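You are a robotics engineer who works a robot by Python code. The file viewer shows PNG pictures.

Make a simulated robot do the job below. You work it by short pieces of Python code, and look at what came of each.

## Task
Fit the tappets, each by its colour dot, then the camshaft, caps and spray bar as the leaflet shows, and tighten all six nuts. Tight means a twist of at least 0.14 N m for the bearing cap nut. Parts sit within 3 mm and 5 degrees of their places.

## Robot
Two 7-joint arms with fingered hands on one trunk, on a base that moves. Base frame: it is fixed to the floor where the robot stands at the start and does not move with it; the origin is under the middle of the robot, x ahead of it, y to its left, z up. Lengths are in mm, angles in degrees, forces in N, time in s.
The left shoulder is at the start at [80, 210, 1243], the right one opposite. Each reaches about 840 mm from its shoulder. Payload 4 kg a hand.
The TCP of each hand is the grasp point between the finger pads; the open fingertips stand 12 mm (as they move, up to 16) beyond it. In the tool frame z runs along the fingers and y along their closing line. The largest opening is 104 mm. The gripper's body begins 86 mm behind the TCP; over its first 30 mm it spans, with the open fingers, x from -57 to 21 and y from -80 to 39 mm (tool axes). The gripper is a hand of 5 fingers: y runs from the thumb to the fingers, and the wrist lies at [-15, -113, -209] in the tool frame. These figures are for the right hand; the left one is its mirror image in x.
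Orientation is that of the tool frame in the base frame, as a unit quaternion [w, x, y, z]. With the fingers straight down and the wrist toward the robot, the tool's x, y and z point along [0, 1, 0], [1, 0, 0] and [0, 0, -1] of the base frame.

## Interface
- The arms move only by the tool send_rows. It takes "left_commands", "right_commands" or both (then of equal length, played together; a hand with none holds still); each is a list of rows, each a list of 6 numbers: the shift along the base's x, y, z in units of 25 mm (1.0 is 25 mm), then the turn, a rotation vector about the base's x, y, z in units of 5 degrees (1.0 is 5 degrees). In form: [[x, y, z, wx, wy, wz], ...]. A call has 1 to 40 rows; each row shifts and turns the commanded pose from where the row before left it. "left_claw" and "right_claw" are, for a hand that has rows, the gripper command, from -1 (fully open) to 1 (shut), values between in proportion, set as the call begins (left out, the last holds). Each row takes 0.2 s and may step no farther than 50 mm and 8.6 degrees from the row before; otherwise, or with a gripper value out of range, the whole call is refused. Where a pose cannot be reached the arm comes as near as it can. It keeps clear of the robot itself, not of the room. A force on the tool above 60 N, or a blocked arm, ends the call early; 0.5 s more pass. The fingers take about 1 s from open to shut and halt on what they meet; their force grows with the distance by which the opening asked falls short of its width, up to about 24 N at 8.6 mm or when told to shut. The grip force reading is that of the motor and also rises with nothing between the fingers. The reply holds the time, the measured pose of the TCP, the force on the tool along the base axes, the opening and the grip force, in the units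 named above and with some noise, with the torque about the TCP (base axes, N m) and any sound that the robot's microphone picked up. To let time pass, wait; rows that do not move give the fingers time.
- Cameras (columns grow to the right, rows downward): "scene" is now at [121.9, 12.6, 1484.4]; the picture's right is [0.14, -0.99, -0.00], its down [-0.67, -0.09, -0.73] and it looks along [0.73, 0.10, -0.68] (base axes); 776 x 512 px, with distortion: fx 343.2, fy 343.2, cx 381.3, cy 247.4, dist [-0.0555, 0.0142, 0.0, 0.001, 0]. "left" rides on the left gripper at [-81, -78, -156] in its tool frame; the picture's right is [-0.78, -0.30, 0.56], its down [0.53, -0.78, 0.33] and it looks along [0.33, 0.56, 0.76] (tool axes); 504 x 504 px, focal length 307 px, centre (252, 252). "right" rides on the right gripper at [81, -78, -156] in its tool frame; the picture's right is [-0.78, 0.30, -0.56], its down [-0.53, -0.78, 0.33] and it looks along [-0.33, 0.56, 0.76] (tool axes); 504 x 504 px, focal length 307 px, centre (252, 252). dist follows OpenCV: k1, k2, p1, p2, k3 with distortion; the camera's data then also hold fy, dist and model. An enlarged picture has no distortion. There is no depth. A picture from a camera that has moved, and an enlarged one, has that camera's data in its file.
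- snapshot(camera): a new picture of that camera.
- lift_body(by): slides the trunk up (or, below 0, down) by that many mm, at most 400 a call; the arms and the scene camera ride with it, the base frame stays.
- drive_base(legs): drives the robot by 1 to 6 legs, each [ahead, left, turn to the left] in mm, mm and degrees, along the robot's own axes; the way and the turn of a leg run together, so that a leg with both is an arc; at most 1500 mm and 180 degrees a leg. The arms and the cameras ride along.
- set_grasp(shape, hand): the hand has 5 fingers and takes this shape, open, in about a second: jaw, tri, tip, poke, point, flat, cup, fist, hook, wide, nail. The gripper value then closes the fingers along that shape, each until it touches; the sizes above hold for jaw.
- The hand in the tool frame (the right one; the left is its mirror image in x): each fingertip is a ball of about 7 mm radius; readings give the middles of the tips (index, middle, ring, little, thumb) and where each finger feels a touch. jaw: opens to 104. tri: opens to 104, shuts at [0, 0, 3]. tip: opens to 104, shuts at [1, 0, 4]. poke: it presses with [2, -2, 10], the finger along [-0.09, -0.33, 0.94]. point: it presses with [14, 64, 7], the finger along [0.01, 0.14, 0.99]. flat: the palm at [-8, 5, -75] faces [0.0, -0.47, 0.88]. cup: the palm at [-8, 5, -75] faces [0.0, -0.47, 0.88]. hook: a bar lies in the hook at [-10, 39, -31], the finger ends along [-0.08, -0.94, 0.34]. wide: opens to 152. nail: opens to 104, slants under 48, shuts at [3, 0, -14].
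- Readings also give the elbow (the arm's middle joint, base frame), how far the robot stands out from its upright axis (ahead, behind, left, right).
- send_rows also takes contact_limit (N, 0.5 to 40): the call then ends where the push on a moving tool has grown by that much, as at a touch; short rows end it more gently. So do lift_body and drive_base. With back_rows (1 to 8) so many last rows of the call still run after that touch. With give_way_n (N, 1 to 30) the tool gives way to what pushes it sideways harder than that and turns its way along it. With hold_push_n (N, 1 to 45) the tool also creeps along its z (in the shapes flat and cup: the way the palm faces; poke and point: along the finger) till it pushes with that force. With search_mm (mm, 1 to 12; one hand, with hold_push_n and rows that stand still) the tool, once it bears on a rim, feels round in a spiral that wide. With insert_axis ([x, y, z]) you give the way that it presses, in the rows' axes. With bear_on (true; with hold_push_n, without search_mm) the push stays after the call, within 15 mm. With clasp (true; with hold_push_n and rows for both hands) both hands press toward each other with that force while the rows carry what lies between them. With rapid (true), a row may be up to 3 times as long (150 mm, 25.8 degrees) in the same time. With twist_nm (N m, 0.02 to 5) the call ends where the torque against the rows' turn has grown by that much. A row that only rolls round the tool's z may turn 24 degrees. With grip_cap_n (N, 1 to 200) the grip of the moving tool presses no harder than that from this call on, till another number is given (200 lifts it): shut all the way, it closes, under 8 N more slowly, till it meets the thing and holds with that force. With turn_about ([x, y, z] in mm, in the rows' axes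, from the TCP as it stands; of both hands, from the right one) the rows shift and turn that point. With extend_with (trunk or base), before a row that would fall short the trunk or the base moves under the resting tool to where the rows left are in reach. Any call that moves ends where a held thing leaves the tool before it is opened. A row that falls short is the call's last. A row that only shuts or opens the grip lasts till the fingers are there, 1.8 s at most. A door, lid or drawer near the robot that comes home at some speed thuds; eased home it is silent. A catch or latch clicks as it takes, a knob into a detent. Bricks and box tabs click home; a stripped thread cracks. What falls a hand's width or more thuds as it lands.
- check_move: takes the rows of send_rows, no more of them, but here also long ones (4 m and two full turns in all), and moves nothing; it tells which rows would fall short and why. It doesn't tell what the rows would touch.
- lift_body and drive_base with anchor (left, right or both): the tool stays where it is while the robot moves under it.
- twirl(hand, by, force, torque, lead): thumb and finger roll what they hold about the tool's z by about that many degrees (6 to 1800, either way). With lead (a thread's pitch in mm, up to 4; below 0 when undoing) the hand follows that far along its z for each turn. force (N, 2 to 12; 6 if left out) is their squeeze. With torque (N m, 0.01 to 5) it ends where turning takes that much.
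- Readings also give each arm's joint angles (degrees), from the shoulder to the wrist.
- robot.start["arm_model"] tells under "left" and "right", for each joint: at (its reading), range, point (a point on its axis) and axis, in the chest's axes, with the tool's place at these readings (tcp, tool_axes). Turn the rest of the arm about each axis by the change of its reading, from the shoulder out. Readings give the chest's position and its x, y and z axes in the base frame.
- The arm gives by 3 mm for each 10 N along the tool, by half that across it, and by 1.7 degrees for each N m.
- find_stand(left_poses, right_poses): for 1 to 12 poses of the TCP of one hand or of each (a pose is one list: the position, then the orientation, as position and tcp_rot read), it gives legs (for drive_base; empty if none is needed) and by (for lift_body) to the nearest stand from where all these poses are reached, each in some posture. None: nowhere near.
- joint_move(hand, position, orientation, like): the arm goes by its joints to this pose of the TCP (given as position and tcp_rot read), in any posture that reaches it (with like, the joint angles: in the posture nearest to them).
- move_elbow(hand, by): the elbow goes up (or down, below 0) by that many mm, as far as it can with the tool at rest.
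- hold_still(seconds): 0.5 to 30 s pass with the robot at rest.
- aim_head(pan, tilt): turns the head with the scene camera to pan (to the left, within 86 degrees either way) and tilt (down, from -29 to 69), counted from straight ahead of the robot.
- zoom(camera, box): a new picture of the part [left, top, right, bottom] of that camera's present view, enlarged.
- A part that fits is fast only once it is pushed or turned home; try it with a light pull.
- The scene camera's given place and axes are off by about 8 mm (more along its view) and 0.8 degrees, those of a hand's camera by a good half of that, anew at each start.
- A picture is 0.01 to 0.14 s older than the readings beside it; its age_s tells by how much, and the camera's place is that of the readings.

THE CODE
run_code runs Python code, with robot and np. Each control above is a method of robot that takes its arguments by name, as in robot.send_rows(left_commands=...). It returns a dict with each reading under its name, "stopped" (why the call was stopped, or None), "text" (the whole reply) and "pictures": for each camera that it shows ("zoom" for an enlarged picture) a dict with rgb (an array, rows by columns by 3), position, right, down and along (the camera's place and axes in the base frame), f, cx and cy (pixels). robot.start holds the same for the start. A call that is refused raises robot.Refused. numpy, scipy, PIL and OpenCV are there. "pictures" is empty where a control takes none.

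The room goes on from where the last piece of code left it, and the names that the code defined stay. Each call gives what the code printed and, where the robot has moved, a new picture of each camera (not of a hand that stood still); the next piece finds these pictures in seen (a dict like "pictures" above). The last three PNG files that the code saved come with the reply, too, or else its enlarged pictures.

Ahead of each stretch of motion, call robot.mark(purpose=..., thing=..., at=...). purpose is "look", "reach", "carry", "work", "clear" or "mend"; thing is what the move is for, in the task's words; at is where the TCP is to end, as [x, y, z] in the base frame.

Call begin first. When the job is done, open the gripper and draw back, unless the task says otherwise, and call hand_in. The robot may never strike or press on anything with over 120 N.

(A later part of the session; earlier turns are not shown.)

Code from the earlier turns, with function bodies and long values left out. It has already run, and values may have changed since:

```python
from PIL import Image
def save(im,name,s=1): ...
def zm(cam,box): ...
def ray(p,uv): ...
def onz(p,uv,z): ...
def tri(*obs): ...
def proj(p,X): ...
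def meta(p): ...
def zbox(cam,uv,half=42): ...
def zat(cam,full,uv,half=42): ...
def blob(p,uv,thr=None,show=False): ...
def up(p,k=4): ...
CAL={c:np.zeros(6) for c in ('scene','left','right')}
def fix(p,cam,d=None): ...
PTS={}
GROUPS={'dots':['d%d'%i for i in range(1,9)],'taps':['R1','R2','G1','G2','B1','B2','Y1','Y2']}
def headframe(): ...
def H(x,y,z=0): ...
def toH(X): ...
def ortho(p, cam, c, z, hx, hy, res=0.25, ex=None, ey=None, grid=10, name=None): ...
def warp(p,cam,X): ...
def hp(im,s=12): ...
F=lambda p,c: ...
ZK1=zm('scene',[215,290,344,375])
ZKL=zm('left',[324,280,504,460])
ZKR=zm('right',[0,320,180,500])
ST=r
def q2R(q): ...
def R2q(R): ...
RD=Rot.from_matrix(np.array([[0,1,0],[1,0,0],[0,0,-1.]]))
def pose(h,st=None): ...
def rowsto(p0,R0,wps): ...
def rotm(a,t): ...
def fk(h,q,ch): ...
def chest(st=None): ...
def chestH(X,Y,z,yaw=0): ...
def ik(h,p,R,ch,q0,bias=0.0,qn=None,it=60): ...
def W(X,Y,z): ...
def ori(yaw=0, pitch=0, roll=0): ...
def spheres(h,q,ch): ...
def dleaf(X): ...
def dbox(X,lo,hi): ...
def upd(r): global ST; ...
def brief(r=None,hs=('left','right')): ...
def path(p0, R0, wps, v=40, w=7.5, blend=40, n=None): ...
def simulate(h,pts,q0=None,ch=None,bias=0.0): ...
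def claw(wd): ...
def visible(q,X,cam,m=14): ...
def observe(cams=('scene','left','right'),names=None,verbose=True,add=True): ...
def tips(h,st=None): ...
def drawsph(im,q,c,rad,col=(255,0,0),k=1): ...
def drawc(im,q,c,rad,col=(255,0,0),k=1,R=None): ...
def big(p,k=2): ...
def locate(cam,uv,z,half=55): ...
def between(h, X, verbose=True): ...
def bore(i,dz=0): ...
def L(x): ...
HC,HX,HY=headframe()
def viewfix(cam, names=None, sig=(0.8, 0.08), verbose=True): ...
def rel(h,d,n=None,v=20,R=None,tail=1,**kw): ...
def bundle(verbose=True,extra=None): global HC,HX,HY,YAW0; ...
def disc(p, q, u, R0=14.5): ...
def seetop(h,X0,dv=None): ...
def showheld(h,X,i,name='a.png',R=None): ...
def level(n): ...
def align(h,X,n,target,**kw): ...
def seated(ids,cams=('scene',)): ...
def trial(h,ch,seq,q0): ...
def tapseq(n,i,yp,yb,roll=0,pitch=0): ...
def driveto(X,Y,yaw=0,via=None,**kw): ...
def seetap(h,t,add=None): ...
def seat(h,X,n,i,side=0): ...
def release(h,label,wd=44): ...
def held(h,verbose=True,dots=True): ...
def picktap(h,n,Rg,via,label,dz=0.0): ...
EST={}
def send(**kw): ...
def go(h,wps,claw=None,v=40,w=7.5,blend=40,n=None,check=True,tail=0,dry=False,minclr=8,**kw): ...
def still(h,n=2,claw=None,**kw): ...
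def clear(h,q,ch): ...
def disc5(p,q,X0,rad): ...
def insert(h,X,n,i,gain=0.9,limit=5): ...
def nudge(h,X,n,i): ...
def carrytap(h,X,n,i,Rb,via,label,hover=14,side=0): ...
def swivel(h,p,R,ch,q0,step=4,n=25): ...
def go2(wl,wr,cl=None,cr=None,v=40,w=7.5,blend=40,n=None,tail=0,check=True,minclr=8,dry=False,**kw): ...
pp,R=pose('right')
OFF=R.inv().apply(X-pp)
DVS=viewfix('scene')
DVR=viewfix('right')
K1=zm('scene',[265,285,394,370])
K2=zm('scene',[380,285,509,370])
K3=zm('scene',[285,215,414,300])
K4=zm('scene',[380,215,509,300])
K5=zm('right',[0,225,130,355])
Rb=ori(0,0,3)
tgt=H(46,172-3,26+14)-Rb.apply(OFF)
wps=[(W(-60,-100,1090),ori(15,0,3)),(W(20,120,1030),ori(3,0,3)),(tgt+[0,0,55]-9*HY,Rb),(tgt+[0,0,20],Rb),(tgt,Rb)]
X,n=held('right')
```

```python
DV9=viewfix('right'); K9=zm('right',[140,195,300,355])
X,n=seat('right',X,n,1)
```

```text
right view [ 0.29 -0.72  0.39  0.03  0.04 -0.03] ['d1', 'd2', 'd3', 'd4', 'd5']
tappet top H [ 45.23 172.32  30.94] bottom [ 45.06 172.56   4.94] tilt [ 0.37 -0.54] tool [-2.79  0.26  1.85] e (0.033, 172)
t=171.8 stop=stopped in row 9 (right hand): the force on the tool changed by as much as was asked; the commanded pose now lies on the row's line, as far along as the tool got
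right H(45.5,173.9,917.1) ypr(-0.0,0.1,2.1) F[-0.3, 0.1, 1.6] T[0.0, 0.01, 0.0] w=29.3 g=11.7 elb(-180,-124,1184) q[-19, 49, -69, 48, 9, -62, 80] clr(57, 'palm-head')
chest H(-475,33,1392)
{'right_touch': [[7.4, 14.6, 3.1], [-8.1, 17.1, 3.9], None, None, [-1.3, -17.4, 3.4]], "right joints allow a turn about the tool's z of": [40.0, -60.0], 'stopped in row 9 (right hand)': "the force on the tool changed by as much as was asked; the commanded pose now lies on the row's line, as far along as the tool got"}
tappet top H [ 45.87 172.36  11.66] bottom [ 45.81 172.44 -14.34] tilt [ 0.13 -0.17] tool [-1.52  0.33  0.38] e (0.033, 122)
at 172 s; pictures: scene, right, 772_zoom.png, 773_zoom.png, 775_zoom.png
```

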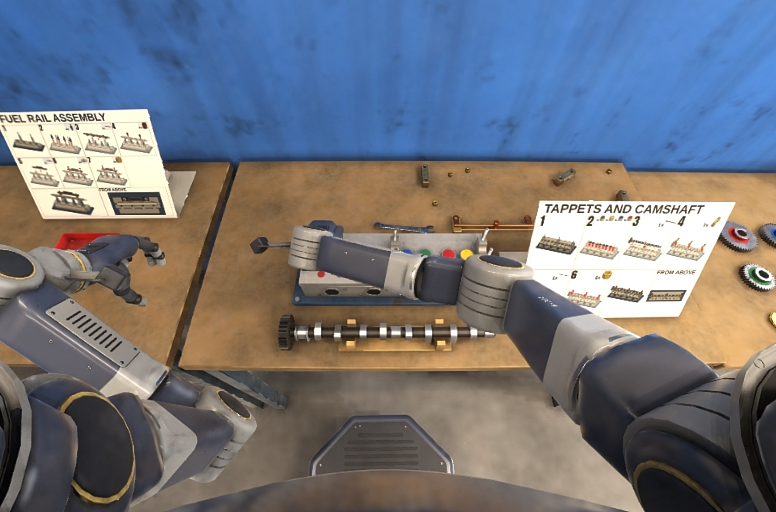

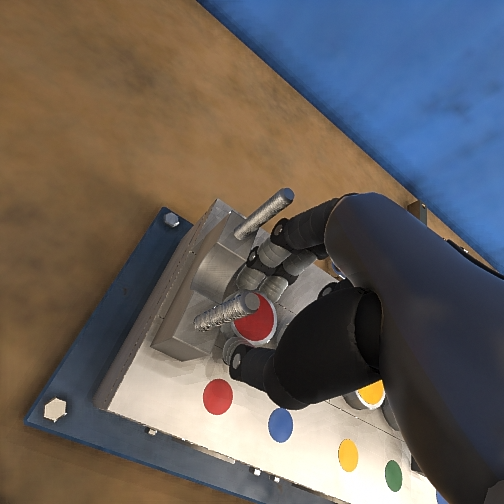

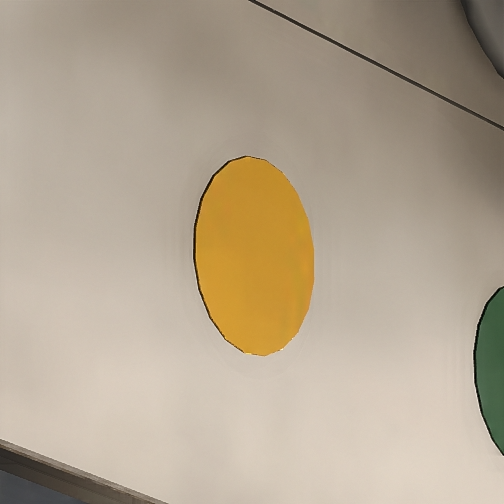

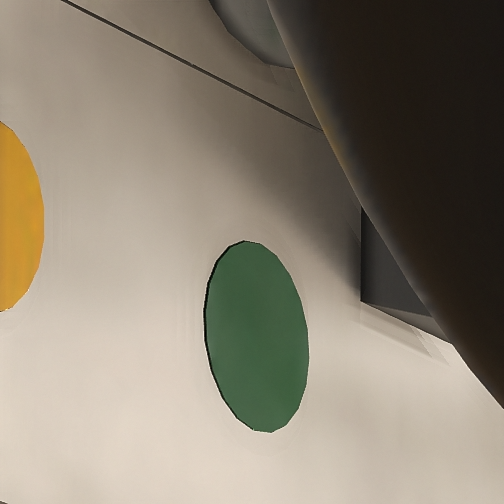

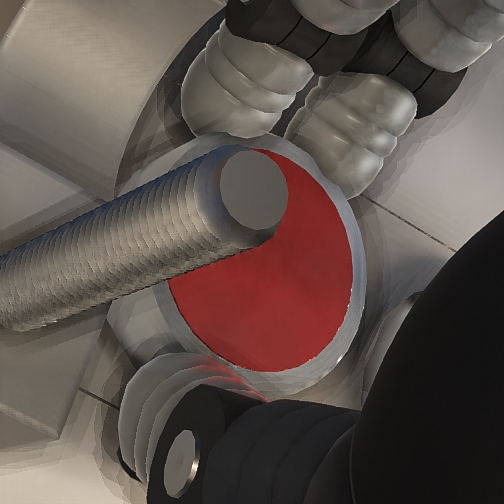

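```python
def orthoV(p,cam,dv,*a,**k):
    old=CAL[cam].copy(); CAL[cam]=dv
    try: return ortho(p,cam,*a,**k)
    finally: CAL[cam]=old
zc=865
ims=[orthoV(K1,'scene',DVS,H(-128,140),zc,50,140,0.2,HX,HY),ortho(ZK1,'scene',H(-128,140),zc,50,140,0.2,HX,HY),ortho(ZKL,'left',H(-128,140),zc,50,140,0.2,HX,HY)]
Image.fromarray(np.concatenate(ims,0)).save('a.png')
ims=[orthoV(K2,'scene',DVS,H(-128,-100),zc,40,140,0.2,HX,HY),ortho(ZKR,'right',H(-128,-100),zc,40,140,0.2,HX,HY),orthoV(K5,'right',DVR,H(-128,-100),zc,40,140,0.2,HX,HY)]
Image.fromarray(np.concatenate(ims,0)).save('b.png')
zs=HC[2]+82
ims=[np.concatenate([orthoV(K3,'scene',DVS,H(46,208),zs,45,25,0.12,HX,HY,grid=5),orthoV(K9,'right',DV9,H(46,208),zs,45,25,0.12,HX,HY,grid=5),orthoV(K3,'scene',DVS,H(46,0),zs,45,25,0.12,HX,HY,grid=5),orthoV(K4,'scene',DVS,H(46,-208),zs,45,25,0.12,HX,HY,grid=5)],1)]
Image.fromarray(ims[0]).save('c.png')
```

```text
at 172 s; pictures: a.png, b.png, c.png
```

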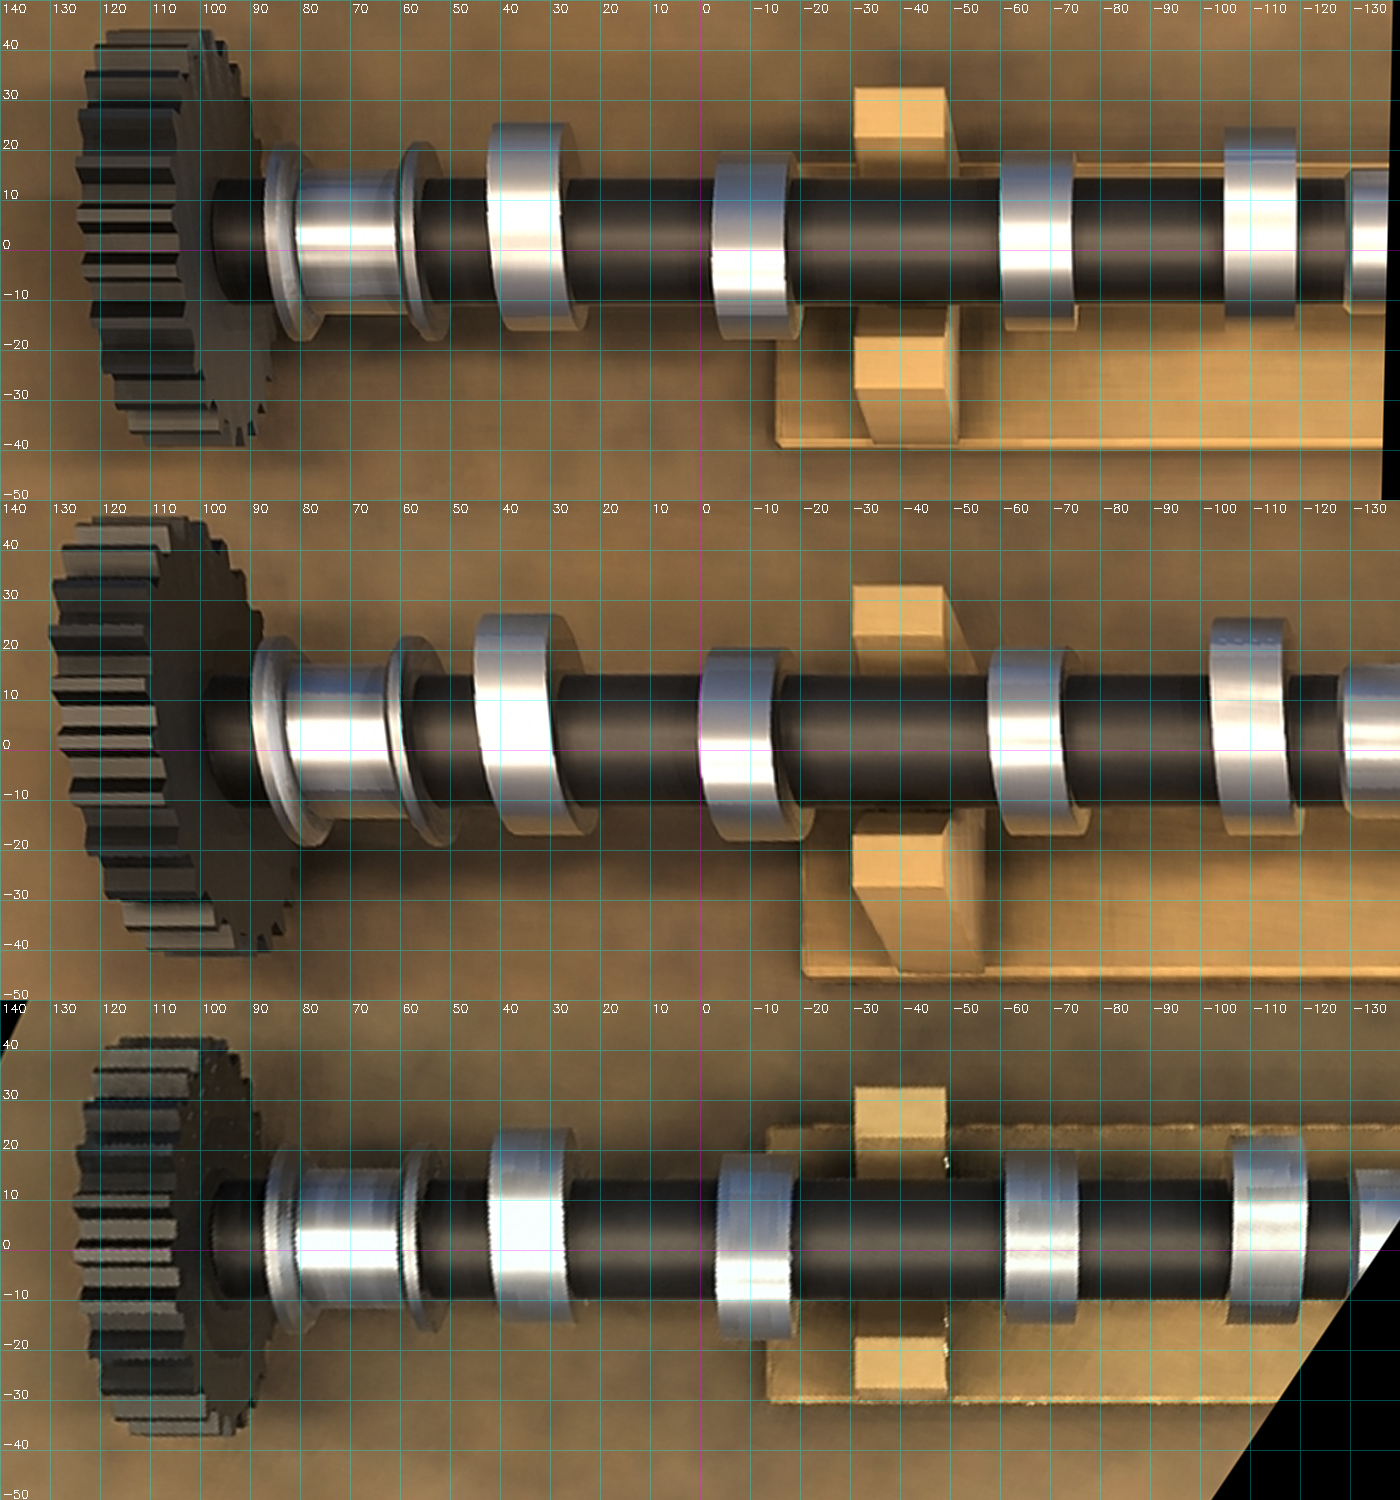

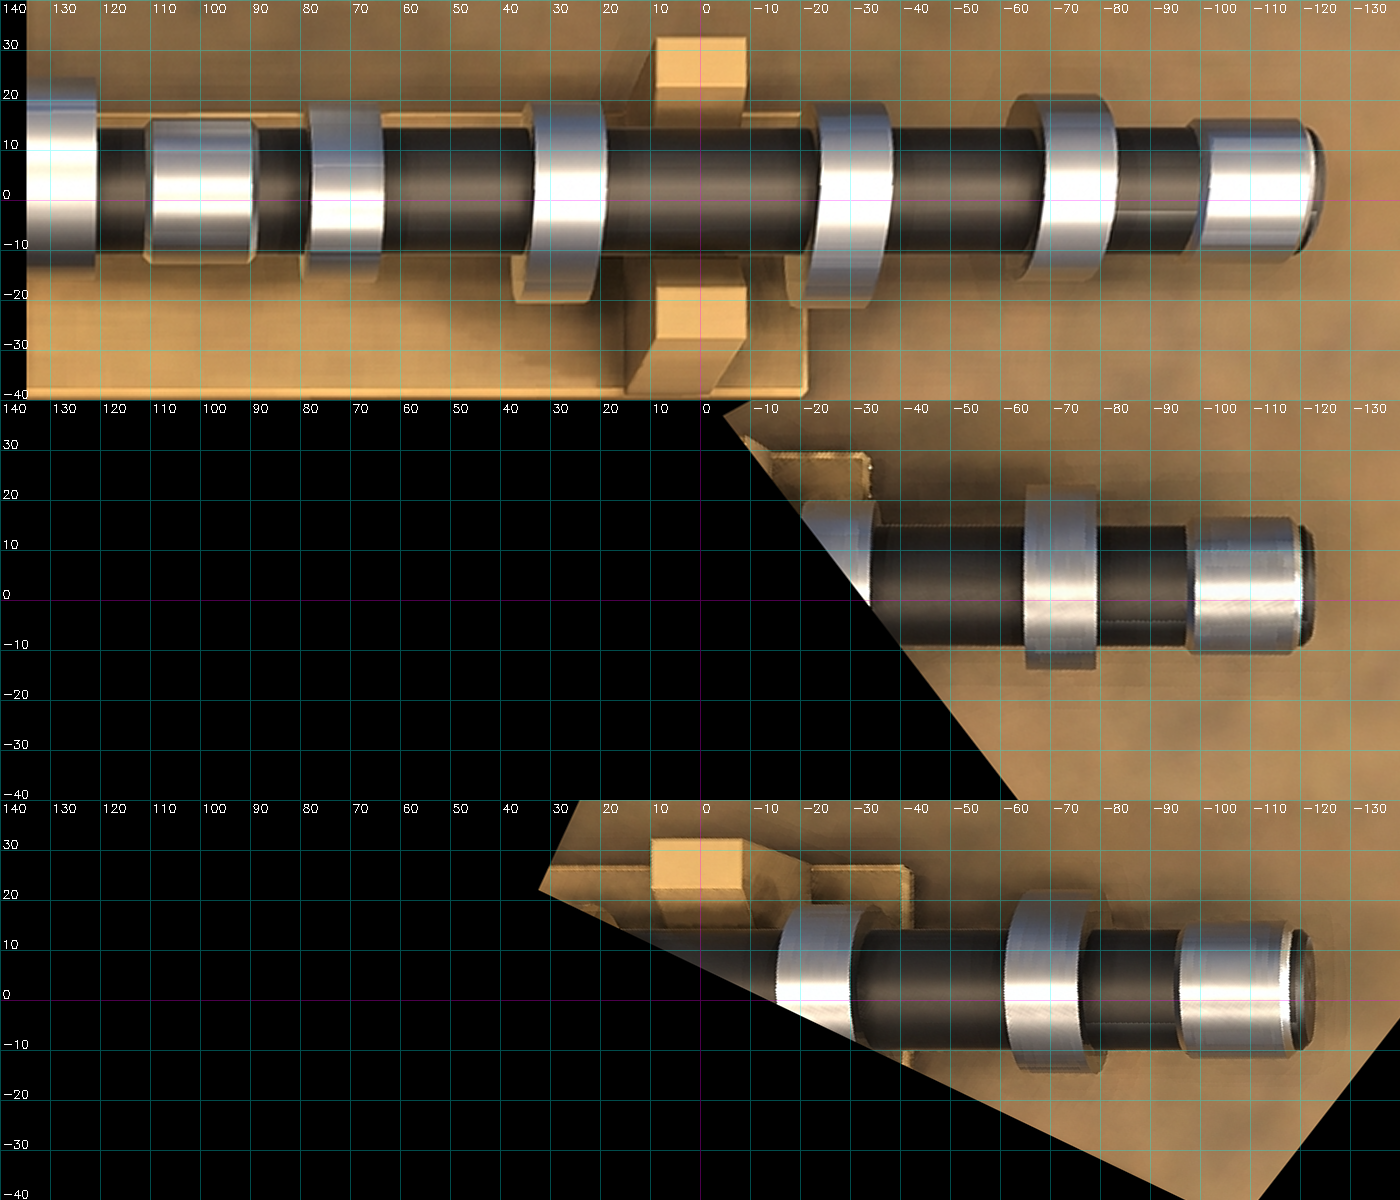

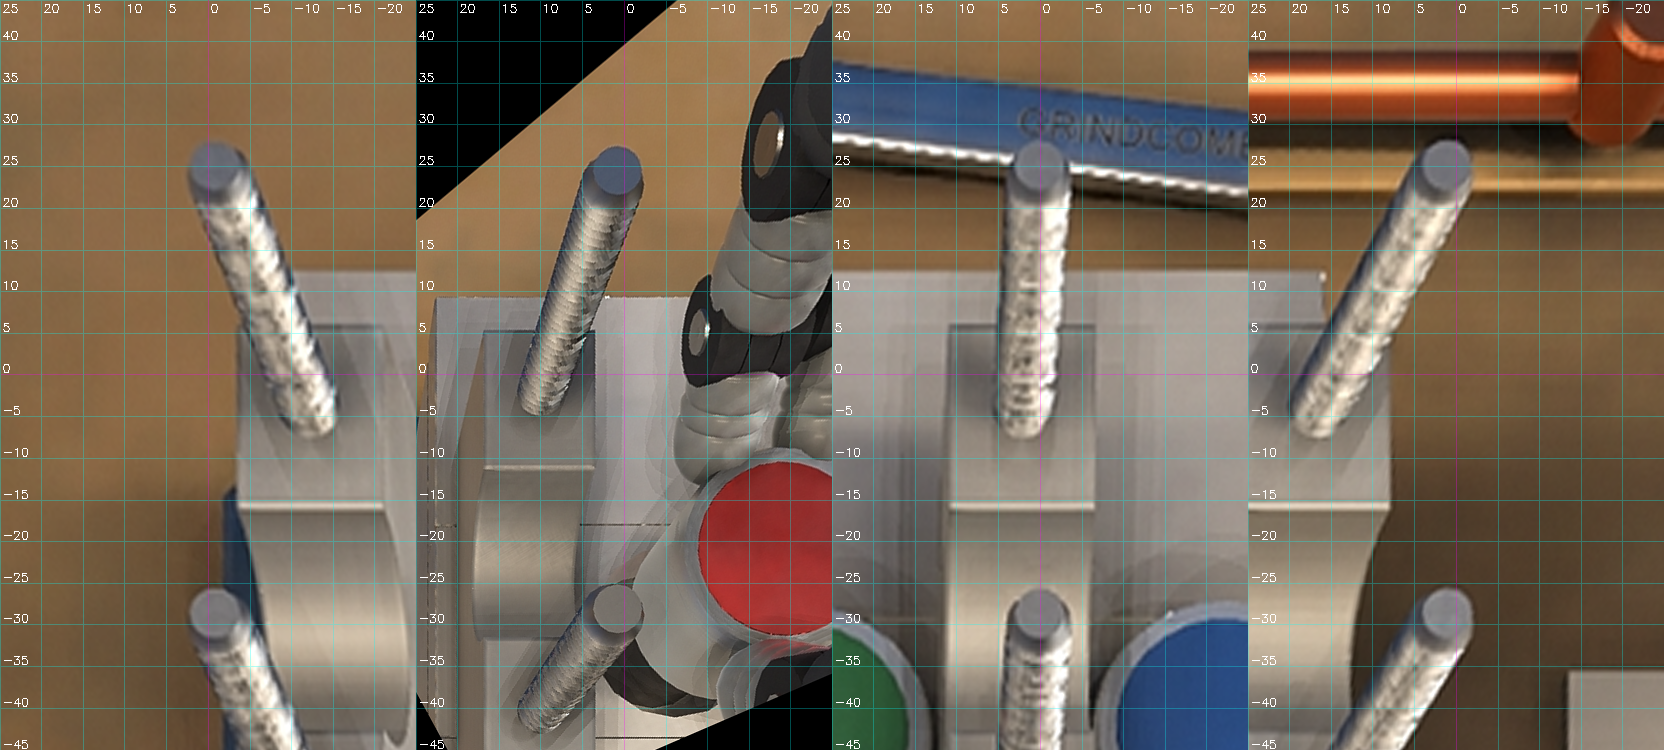

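```python
via=release('right','red tappet'); EST['right']=pose('right')[0]
CX,CZ=-125.7,864.0
robot.mark(purpose='reach',thing='camshaft',at=L(W(CX,-150,CZ)))
pl,Rl=pose('left')
go2([(pl+[0,0,-10],Rl),(W(-120,400,1060),ori(0)),(W(CX,175,1000),ori(0)),(W(CX,150.5,960),ori(0))],
    [(via[1][0]-10*HY,via[1][1]),(W(-40,60,1035),ori(0)),(W(CX,-125,1000),ori(0)),(W(CX,-149.5,960),ori(0))],blend=25,dry=True)
go2([(pl+[0,0,-10],Rl),(W(-120,400,1060),ori(0)),(W(CX,175,1000),ori(0)),(W(CX,150.5,960),ori(0))],
    [(via[1][0]-10*HY,via[1][1]),(W(-40,60,1035),ori(0)),(W(CX,-125,1000),ori(0)),(W(CX,-149.5,960),ori(0))],blend=25)
upd(robot.set_grasp(shape='tip',hand='left')); upd(robot.set_grasp(shape='tip',hand='right'))
brief(); print(ST['left_fingertips'],ST['right_fingertips']); seated(range(1,9))
```

```text
14 every row is in reach {'left': (array([  3., -21., -21., 116., -18., -60.,  18.]), np.float64(0.0), (131, 'palm-head', 13)), 'right': (array([  87.,   51., -138.,  119.,   -3.,  -61.,   69.]), np.float64(0.1), (75, 'palm-head', 0))}
t=179.1 stop=None
left H(-125.1,149.4,959.4) ypr(0.0,0.2,0.1) F[-0.3, 0.3, 0.4] T[0.02, -0.04, 0.0] w=102.0 g=0.0 elb(-526,241,1120) q[4, -22, -22, 116, -19, -60, 18] clr(131, 'palm-head')
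right H(-125.8,-150.4,961.4) ypr(0.0,0.2,-0.1) F[0.0, 0.0, 0.3] T[0.01, -0.02, -0.01] w=95.3 g=0.1 elb(-379,-424,1222) q[84, 53, -139, 119, -4, -62, 73] clr(125, 'fing-leaflet')
chest H(-475,31,1392)
[[-0.3, 56.6, 3.0], [9.3, -3.9, -47.3], [25.1, -6.4, -55.3], [35.9, -9.1, -62.0], [-0.3, -59.9, 2.5]] [[-0.1, 57.6, 2.8], [-9.0, -5.3, -43.4], [-25.2, -7.7, -55.3], [-35.9, -7.6, -62.6], [0.2, -58.3, 2.8]]
scene T1(-0.2,0.5) T2(-0.0,-0.2) T3(0.1,0.3) T4(-0.2,0.8) T5(0.2,-0.1) T6(-0.5,0.6) T7(-0.8,0.1) T8(-0.7,0.3)
at 180 s; pictures: scene, right, left, 789_zoom.png, 790_zoom.png, 791_zoom.png
```

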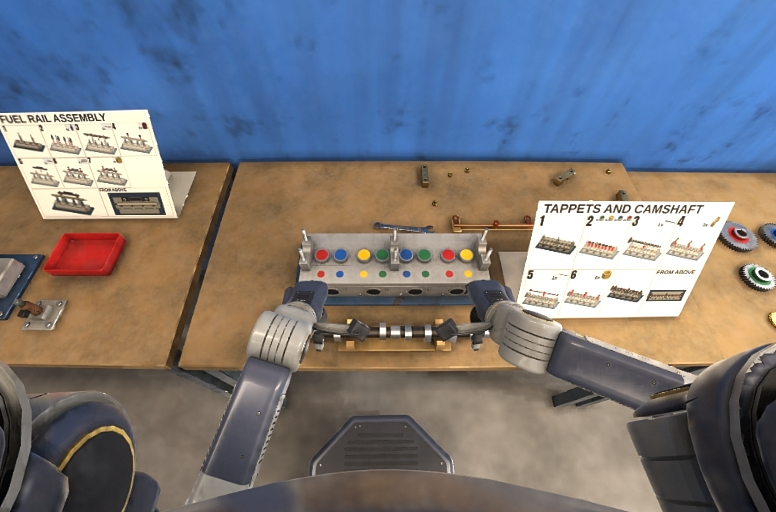

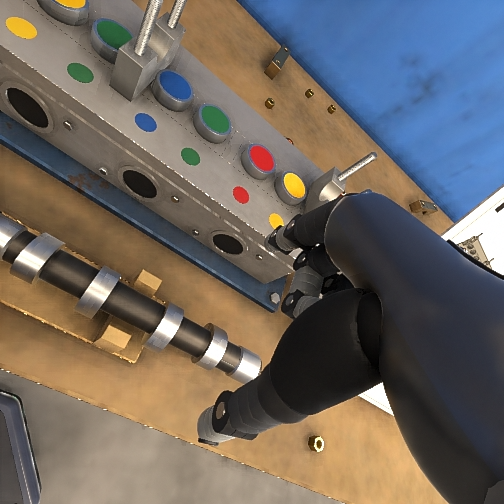

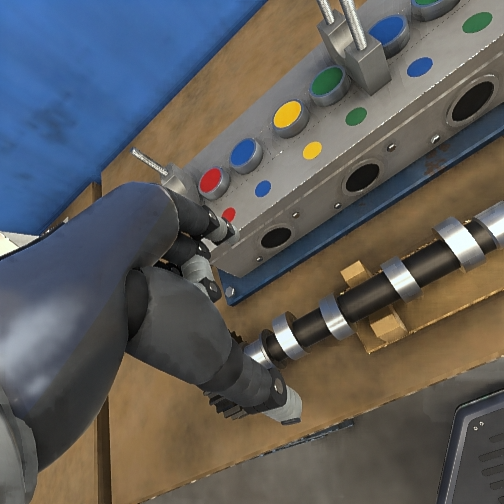

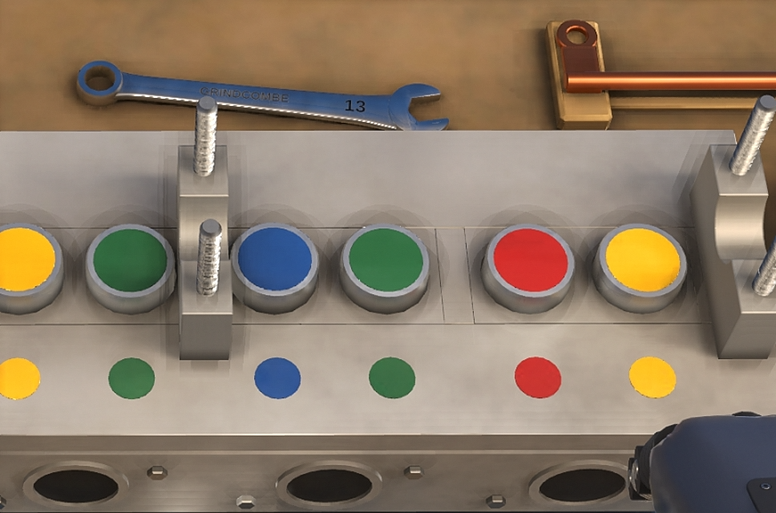

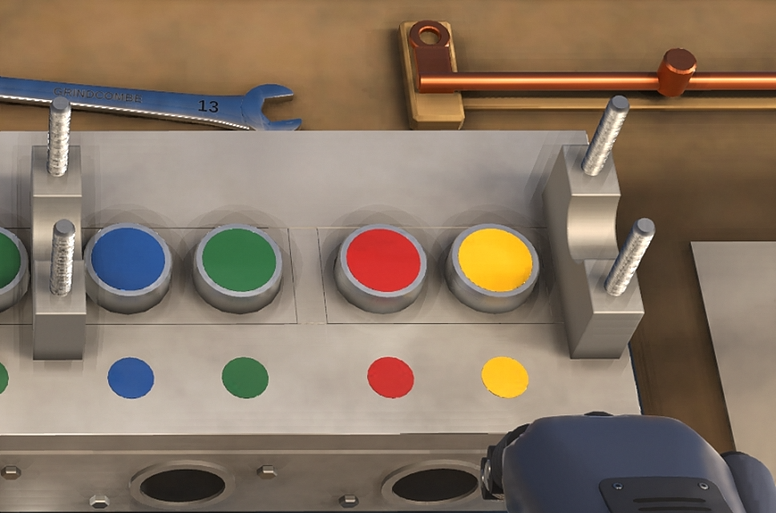

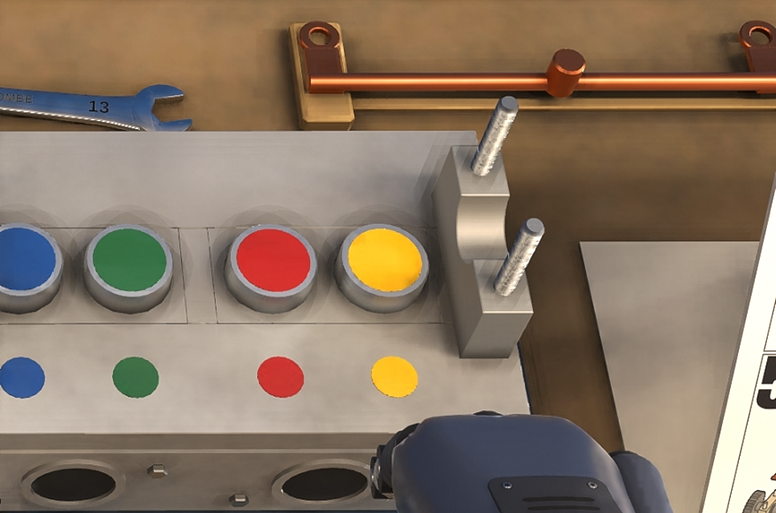

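```python
go2([(W(CX,150.5,CZ-0.5),ori(0))],[(W(CX,-149.5,CZ-0.5),ori(0))],cl=claw(50),cr=claw(50),v=20,tail=1)
brief()
def camview(z,X0=None,names=('a.png',)):
    ims=[]
    for h,y in (('left',165),('right',-165)):
        dv=viewfix(h,verbose=False) if any(visible(fix(robot.snapshot(camera=h)['pictures'][h],h),PTS[d],h) is not None for d in GROUPS['dots']) else CAL[h]
        pp=pose(h)[0]; full=robot.snapshot(camera=h)['pictures'][h]
        p=zm(h,zbox(h,proj(fix(full,h),pp),100)); ims.append(orthoV(p,h,dv,H(X0,y),z,45,65,0.16,HX,HY,grid=5))
    Image.fromarray(np.concatenate(ims,1)).save(names[0])
camview(CZ,CX)
```

```text
t=184.3 stop=None
left H(-127.2,150.2,864.9) ypr(0.0,0.2,0.1) F[0.1, 0.5, -0.3] T[-0.02, 0.02, 0.0] w=49.6 g=0.0 elb(-531,235,1121) q[4, -23, -19, 98, -21, -42, 22] clr(70, 'palm-head')
right H(-125.1,-148.9,863.4) ypr(0.2,0.1,-0.2) F[0.7, -0.9, -0.4] T[-0.04, 0.01, 0.01] w=48.8 g=0.1 elb(-385,-399,1186) q[86, 44, -145, 100, -15, -49, 80] clr(66, 'palm-head')
chest H(-475,31,1392)
{"left joints allow a turn about the tool's z of": [250.0, -130.0], "right joints allow a turn about the tool's z of": [120.0, -50.0]}
at 184 s; pictures: scene, right, left, a.png
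```

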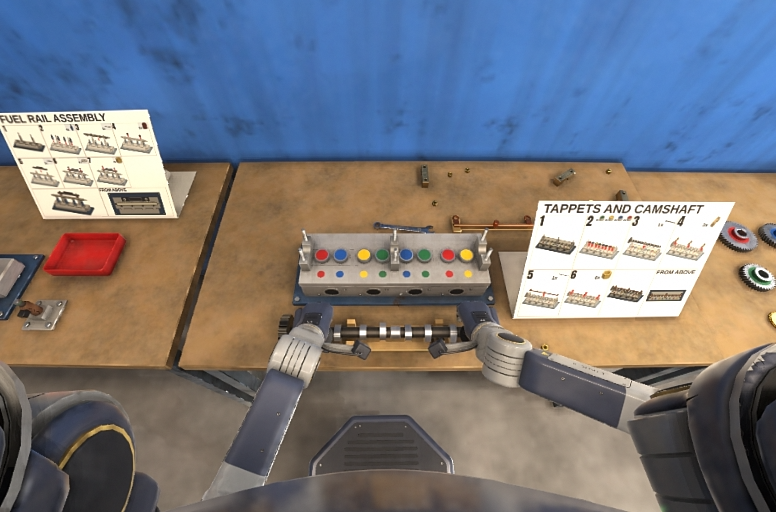

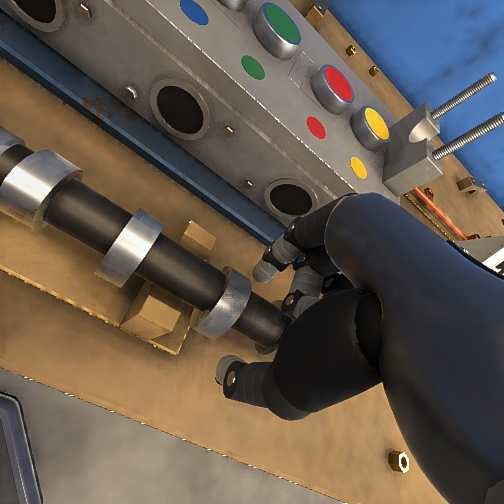

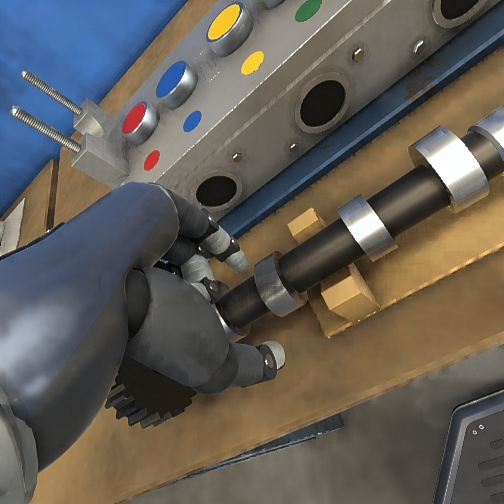

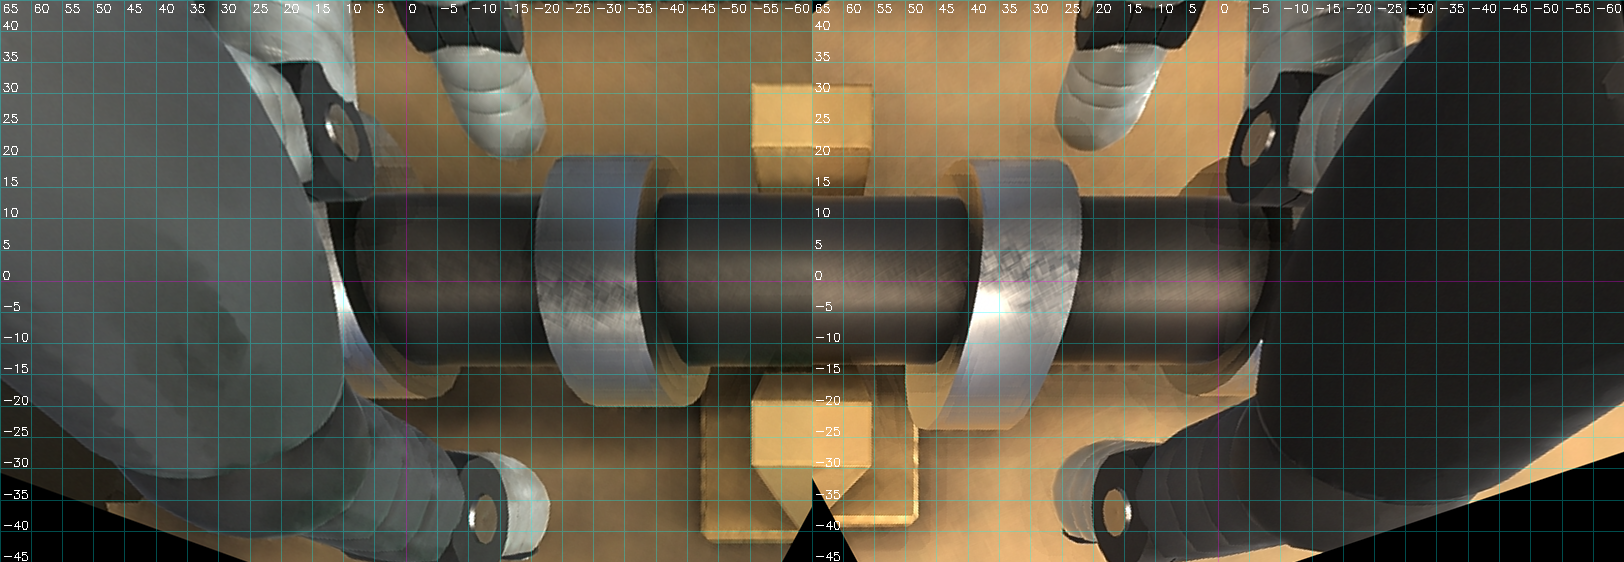

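```python
Z=[[0.]*6]
send(left_commands=Z,right_commands=Z,left_claw=1,right_claw=1,grip_cap_n=200)
print(ST['left_gripper_force'],ST['right_gripper_force'],ST.get('left_touch'),ST.get('right_touch'))
if min(ST['left_gripper_force'],ST['right_gripper_force'])<18:
    send(left_commands=Z*2,right_commands=Z*2,left_claw=1,right_claw=1)
brief(); print(ST['left_fingertips'],ST['right_fingertips'])
```

```text
24.1 24.3 [[-0.1, 12.6, 2.9], None, None, None, [-0.1, -9.9, 1.7]] [[1.0, 11.5, 2.3], None, None, None, [0.1, -12.4, 0.0]]
t=187.3 stop=None
left H(-128.7,150.1,865.0) ypr(0.0,0.2,0.1) F[0.9, 1.1, -2.1] T[-0.04, -0.04, 0.0] w=16.2 g=24.1 elb(-531,236,1119) q[4, -23, -19, 98, -21, -41, 22] clr(70, 'palm-head')
right H(-124.7,-149.5,862.3) ypr(0.0,-0.2,-0.2) F[-2.2, -1.0, 0.7] T[0.02, 0.04, -0.05] w=15.7 g=24.3 elb(-383,-399,1189) q[85, 44, -145, 100, -15, -49, 80] clr(65, 'palm-head')
chest H(-474,31,1391)
{'left_mean force': [0.49, 0.2, -0.13], 'left_touch': [[-0.1, 12.6, 2.9], None, None, None, [-0.1, -9.9, 1.7]], 'right_mean force': [-0.58, -0.25, 0.12], 'right_touch': [[1.0, 11.5, 2.3], None, None, None, [0.1, -12.4, 0.0]], "left joints allow a turn about the tool's z of": [250.0, -130.0], "right joints allow a turn about the tool's z of": [120.0, -50.0]}
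[[0.0, 18.2, 3.7], [8.3, -3.6, -58.3], [24.5, -5.0, -64.7], [36.1, -5.7, -69.5], [0.2, -15.4, 3.1]] [[2.2, 14.3, 3.6], [-8.2, -2.1, -58.3], [-24.8, -6.1, -65.3], [-36.5, -6.2, -69.7], [0.2, -17.7, 1.6]]
at 187 s; pictures: scene, right, left
```

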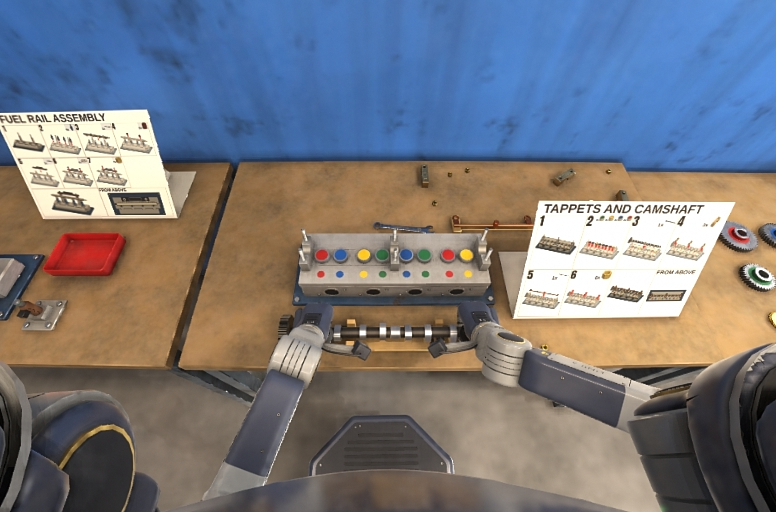

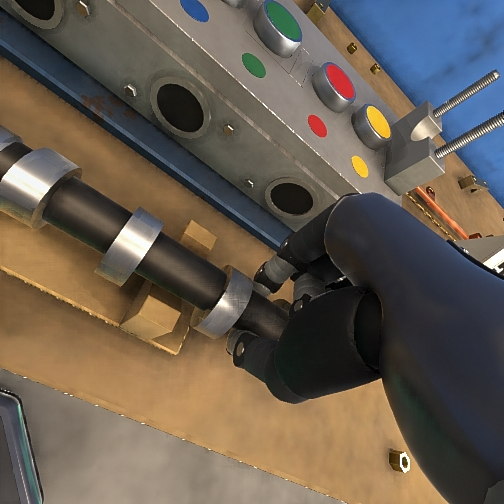

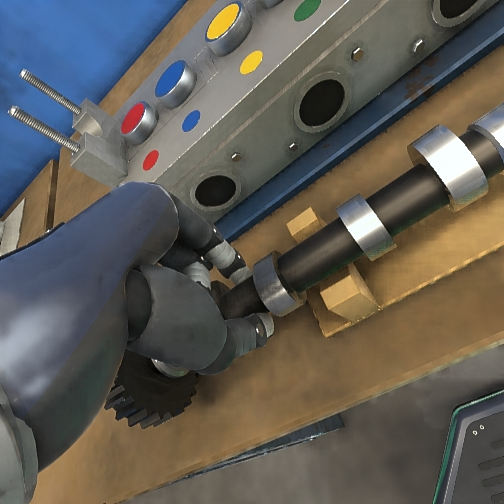

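```python
robot.mark(purpose='carry',thing='camshaft',at=L(H(46,-150,36)))
rows=[[0,0,z/25,0,0,0] for z in (3,4,5,5,3)]+Z*2
send(left_commands=rows,right_commands=rows); brief()
```

```text
t=188.8 stop=None
left H(-127.1,151.2,885.9) ypr(-0.1,-0.2,0.2) F[-0.8, 2.6, -15.0] T[0.01, -0.07, 0.07] w=16.3 g=24.3 elb(-531,238,1120) q[4, -23, -19, 103, -20, -46, 20] clr(79, 'palm-head')
right H(-124.1,-150.2,883.5) ypr(-0.1,-0.3,-0.3) F[0.4, -3.5, -7.1] T[0.0, 0.07, -0.02] w=15.6 g=23.4 elb(-383,-406,1195) q[85, 46, -144, 104, -12, -52, 78] clr(76, 'palm-head')
chest H(-473,31,1392)
{'left_mean force': [0.17, 2.78, -14.94], 'left_touch': [[-0.9, 12.7, 2.9], None, None, None, [-0.6, -10.2, 1.8]], 'right_mean force': [-0.5, -2.67, -7.28], 'right_touch': [[0.7, 11.6, 2.1], None, None, None, [-0.3, -12.7, 0.7]], "left joints allow a turn about the tool's z of": [150.0, -90.0], "right joints allow a turn about the tool's z of": [120.0, -50.0]}
at 189 s; pictures: scene, right, left
```

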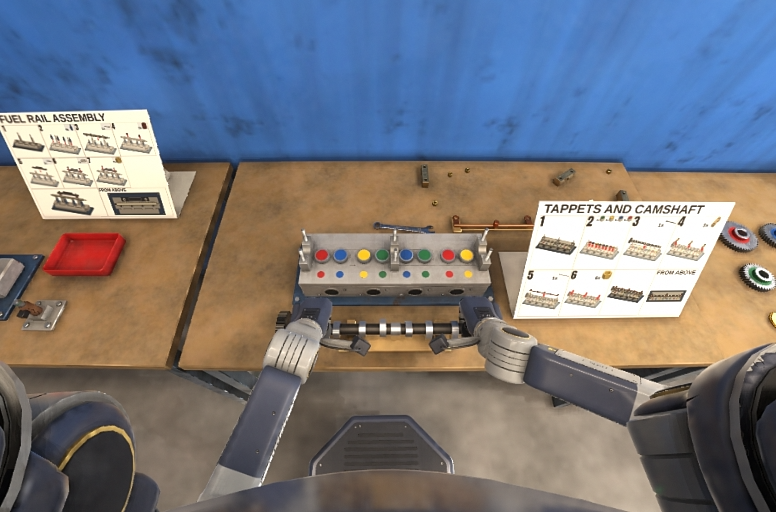

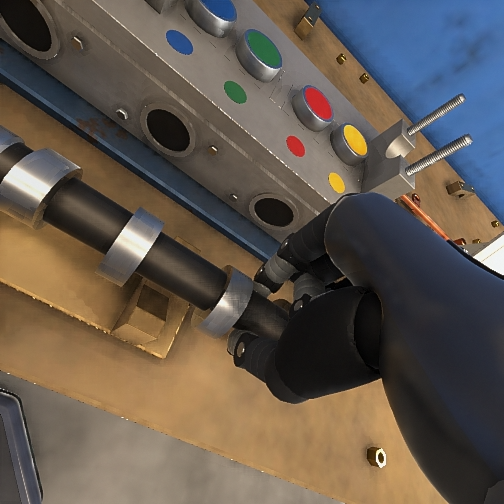

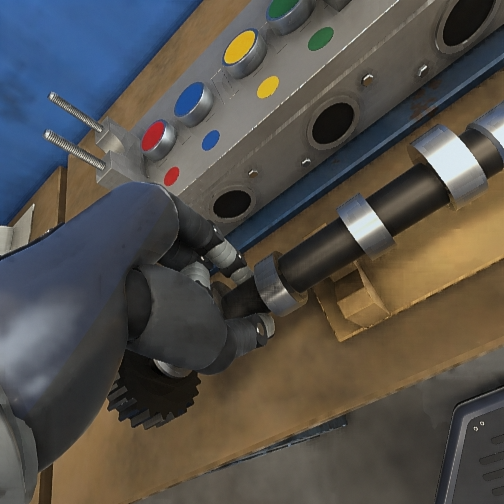

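```python
def both(ds,v=25,blend=30,tail=1,n=None,**kw):
    pts=path(np.zeros(3),RD,[(np.array(d,float),RD) for d in ds],v=v,blend=blend,n=n); rows=rowsto(np.zeros(3),RD,pts)+Z*tail
    c=robot.check_move(left_commands=rows,right_commands=rows); assert 'fall short' not in c['text'],c['text']
    for h in ('left','right'):
        p0,R0=pose(h); sm=simulate(h,[(p0+p,R0) for p,_ in pts]); assert sm[2][0]>8,sm
    return send(left_commands=rows,right_commands=rows,**kw)
dz=1024-884.5; dX=(46-CX)*HX-0.5*HY
both([[0,0,dz],dX+[0,0,dz],dX+[0,0,1003-884.5]],v=25,blend=22); brief()
camview(1003,46)
```

```text
t=192.2 stop=None
left H(45.9,152.4,1003.7) ypr(-0.1,-0.3,0.3) F[0.6, 2.8, -15.0] T[0.02, -0.06, -0.02] w=16.3 g=24.1 elb(-334,256,1097) q[4, 16, -22, 94, -5, -74, 17] clr(143, 'palm-head')
right H(48.5,-149.0,1000.7) ypr(-0.1,-0.3,-0.3) F[0.6, -3.8, -7.8] T[-0.01, 0.06, 0.03] w=15.6 g=24.0 elb(-259,-392,1228) q[54, 57, -101, 96, 25, -61, 56] clr(77, 'fing-leaflet')
chest H(-472,31,1392)
{'left_touch': [[-1.7, 14.0, 2.8], None, None, None, [-1.1, -11.1, 1.5]], 'right_touch': [[1.0, 11.2, 1.9], None, None, None, [0.5, -12.1, 1.1]], "left joints allow a turn about the tool's z of": [190.0, -160.0], "right joints allow a turn about the tool's z of": [140.0, -40.0]}
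at 192 s; pictures: scene, right, left, a.png
```

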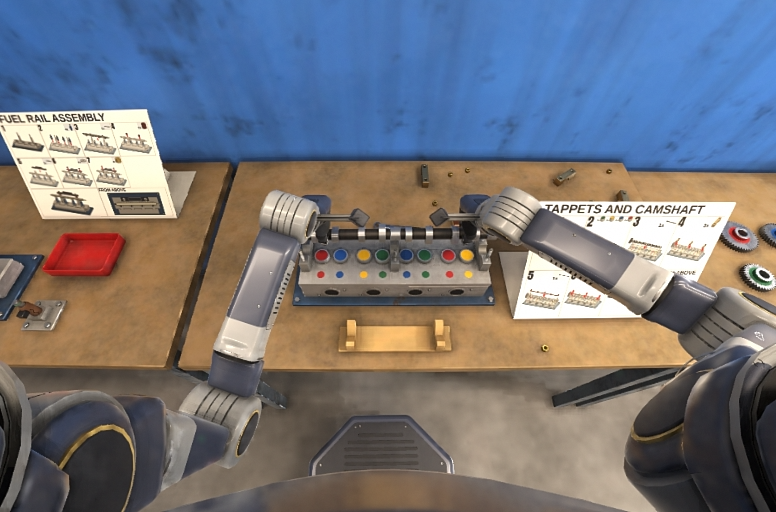

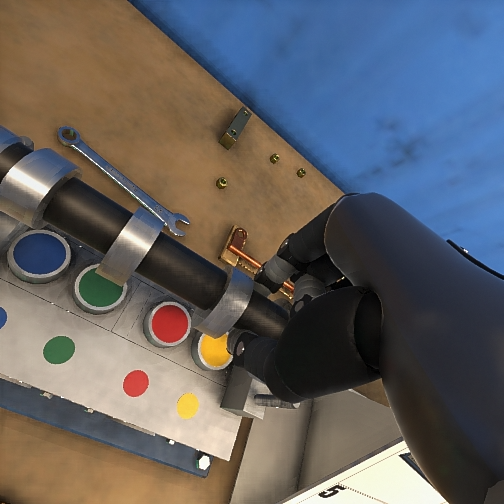

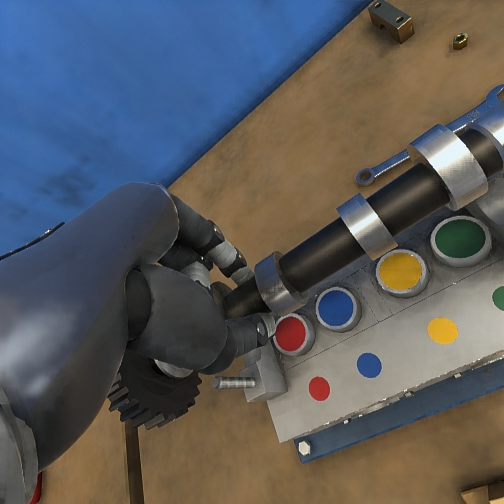

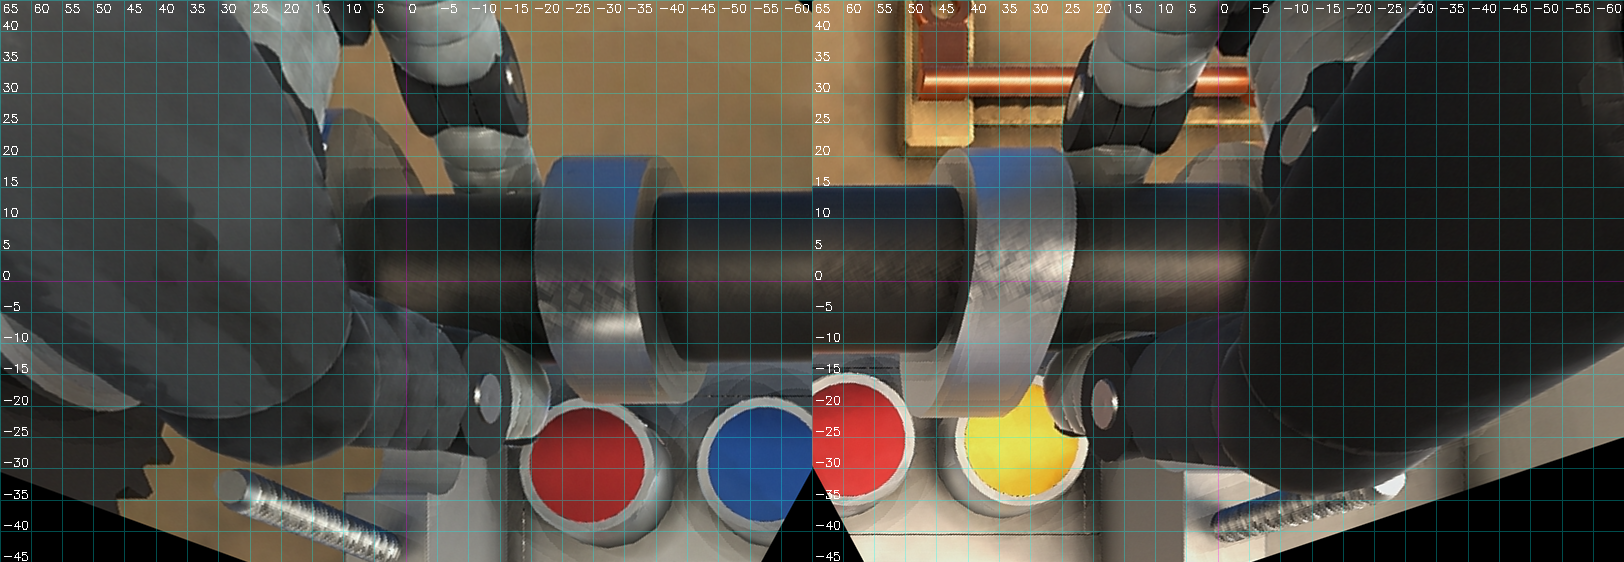

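```python
def both2(dl,dr,n,tail=1,**kw):
    prof=np.ones(n); 
    if n>=3: prof[0]=.6; prof[-1]=.5
    prof/=prof.sum()
    return send(left_commands=[[*L(np.array(dl)*f/25),0,0,0] for f in prof]+Z*tail,right_commands=[[*L(np.array(dr)*f/25),0,0,0] for f in prof]+Z*tail,**kw)
both2(-0.5*HX-0.8*HY+[0,0,-44],-2.0*HX-0.8*HY+[0,0,-43],5)
brief()
def camscene(z):
    dv=viewfix('scene',verbose=False); p=zm('scene',[330,205,459,290])
    return orthoV(p,'scene',dv,H(46,0),z,50,130,0.16,HX,HY,grid=5,name='b.png')
camview(959,46); camscene(959);
```

```text
t=193.6 stop=None
left H(46.0,149.8,959.4) ypr(-0.1,-0.3,0.2) F[1.3, 3.4, -15.1] T[0.01, -0.05, -0.01] w=16.2 g=24.0 elb(-349,253,1095) q[4, 13, -22, 88, -6, -66, 18] clr(99, 'palm-head')
right H(47.4,-151.7,958.6) ypr(0.0,-0.3,-0.3) F[-0.5, -3.8, -8.3] T[-0.03, 0.07, -0.01] w=15.2 g=23.9 elb(-268,-384,1215) q[55, 52, -104, 90, 21, -56, 57] clr(77, 'palm-leaflet')
chest H(-472,31,1393)
{'left_touch': [[-1.2, 13.4, 3.3], None, None, None, [-0.8, -11.4, 2.0]], 'right_touch': [[0.8, 12.0, 1.3], None, None, None, [1.0, -12.3, 1.1]], "left joints allow a turn about the tool's z of": [160.0, -150.0], "right joints allow a turn about the tool's z of": [160.0, -30.0]}
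at 194 s; pictures: scene, right, left, a.png, b.png
```

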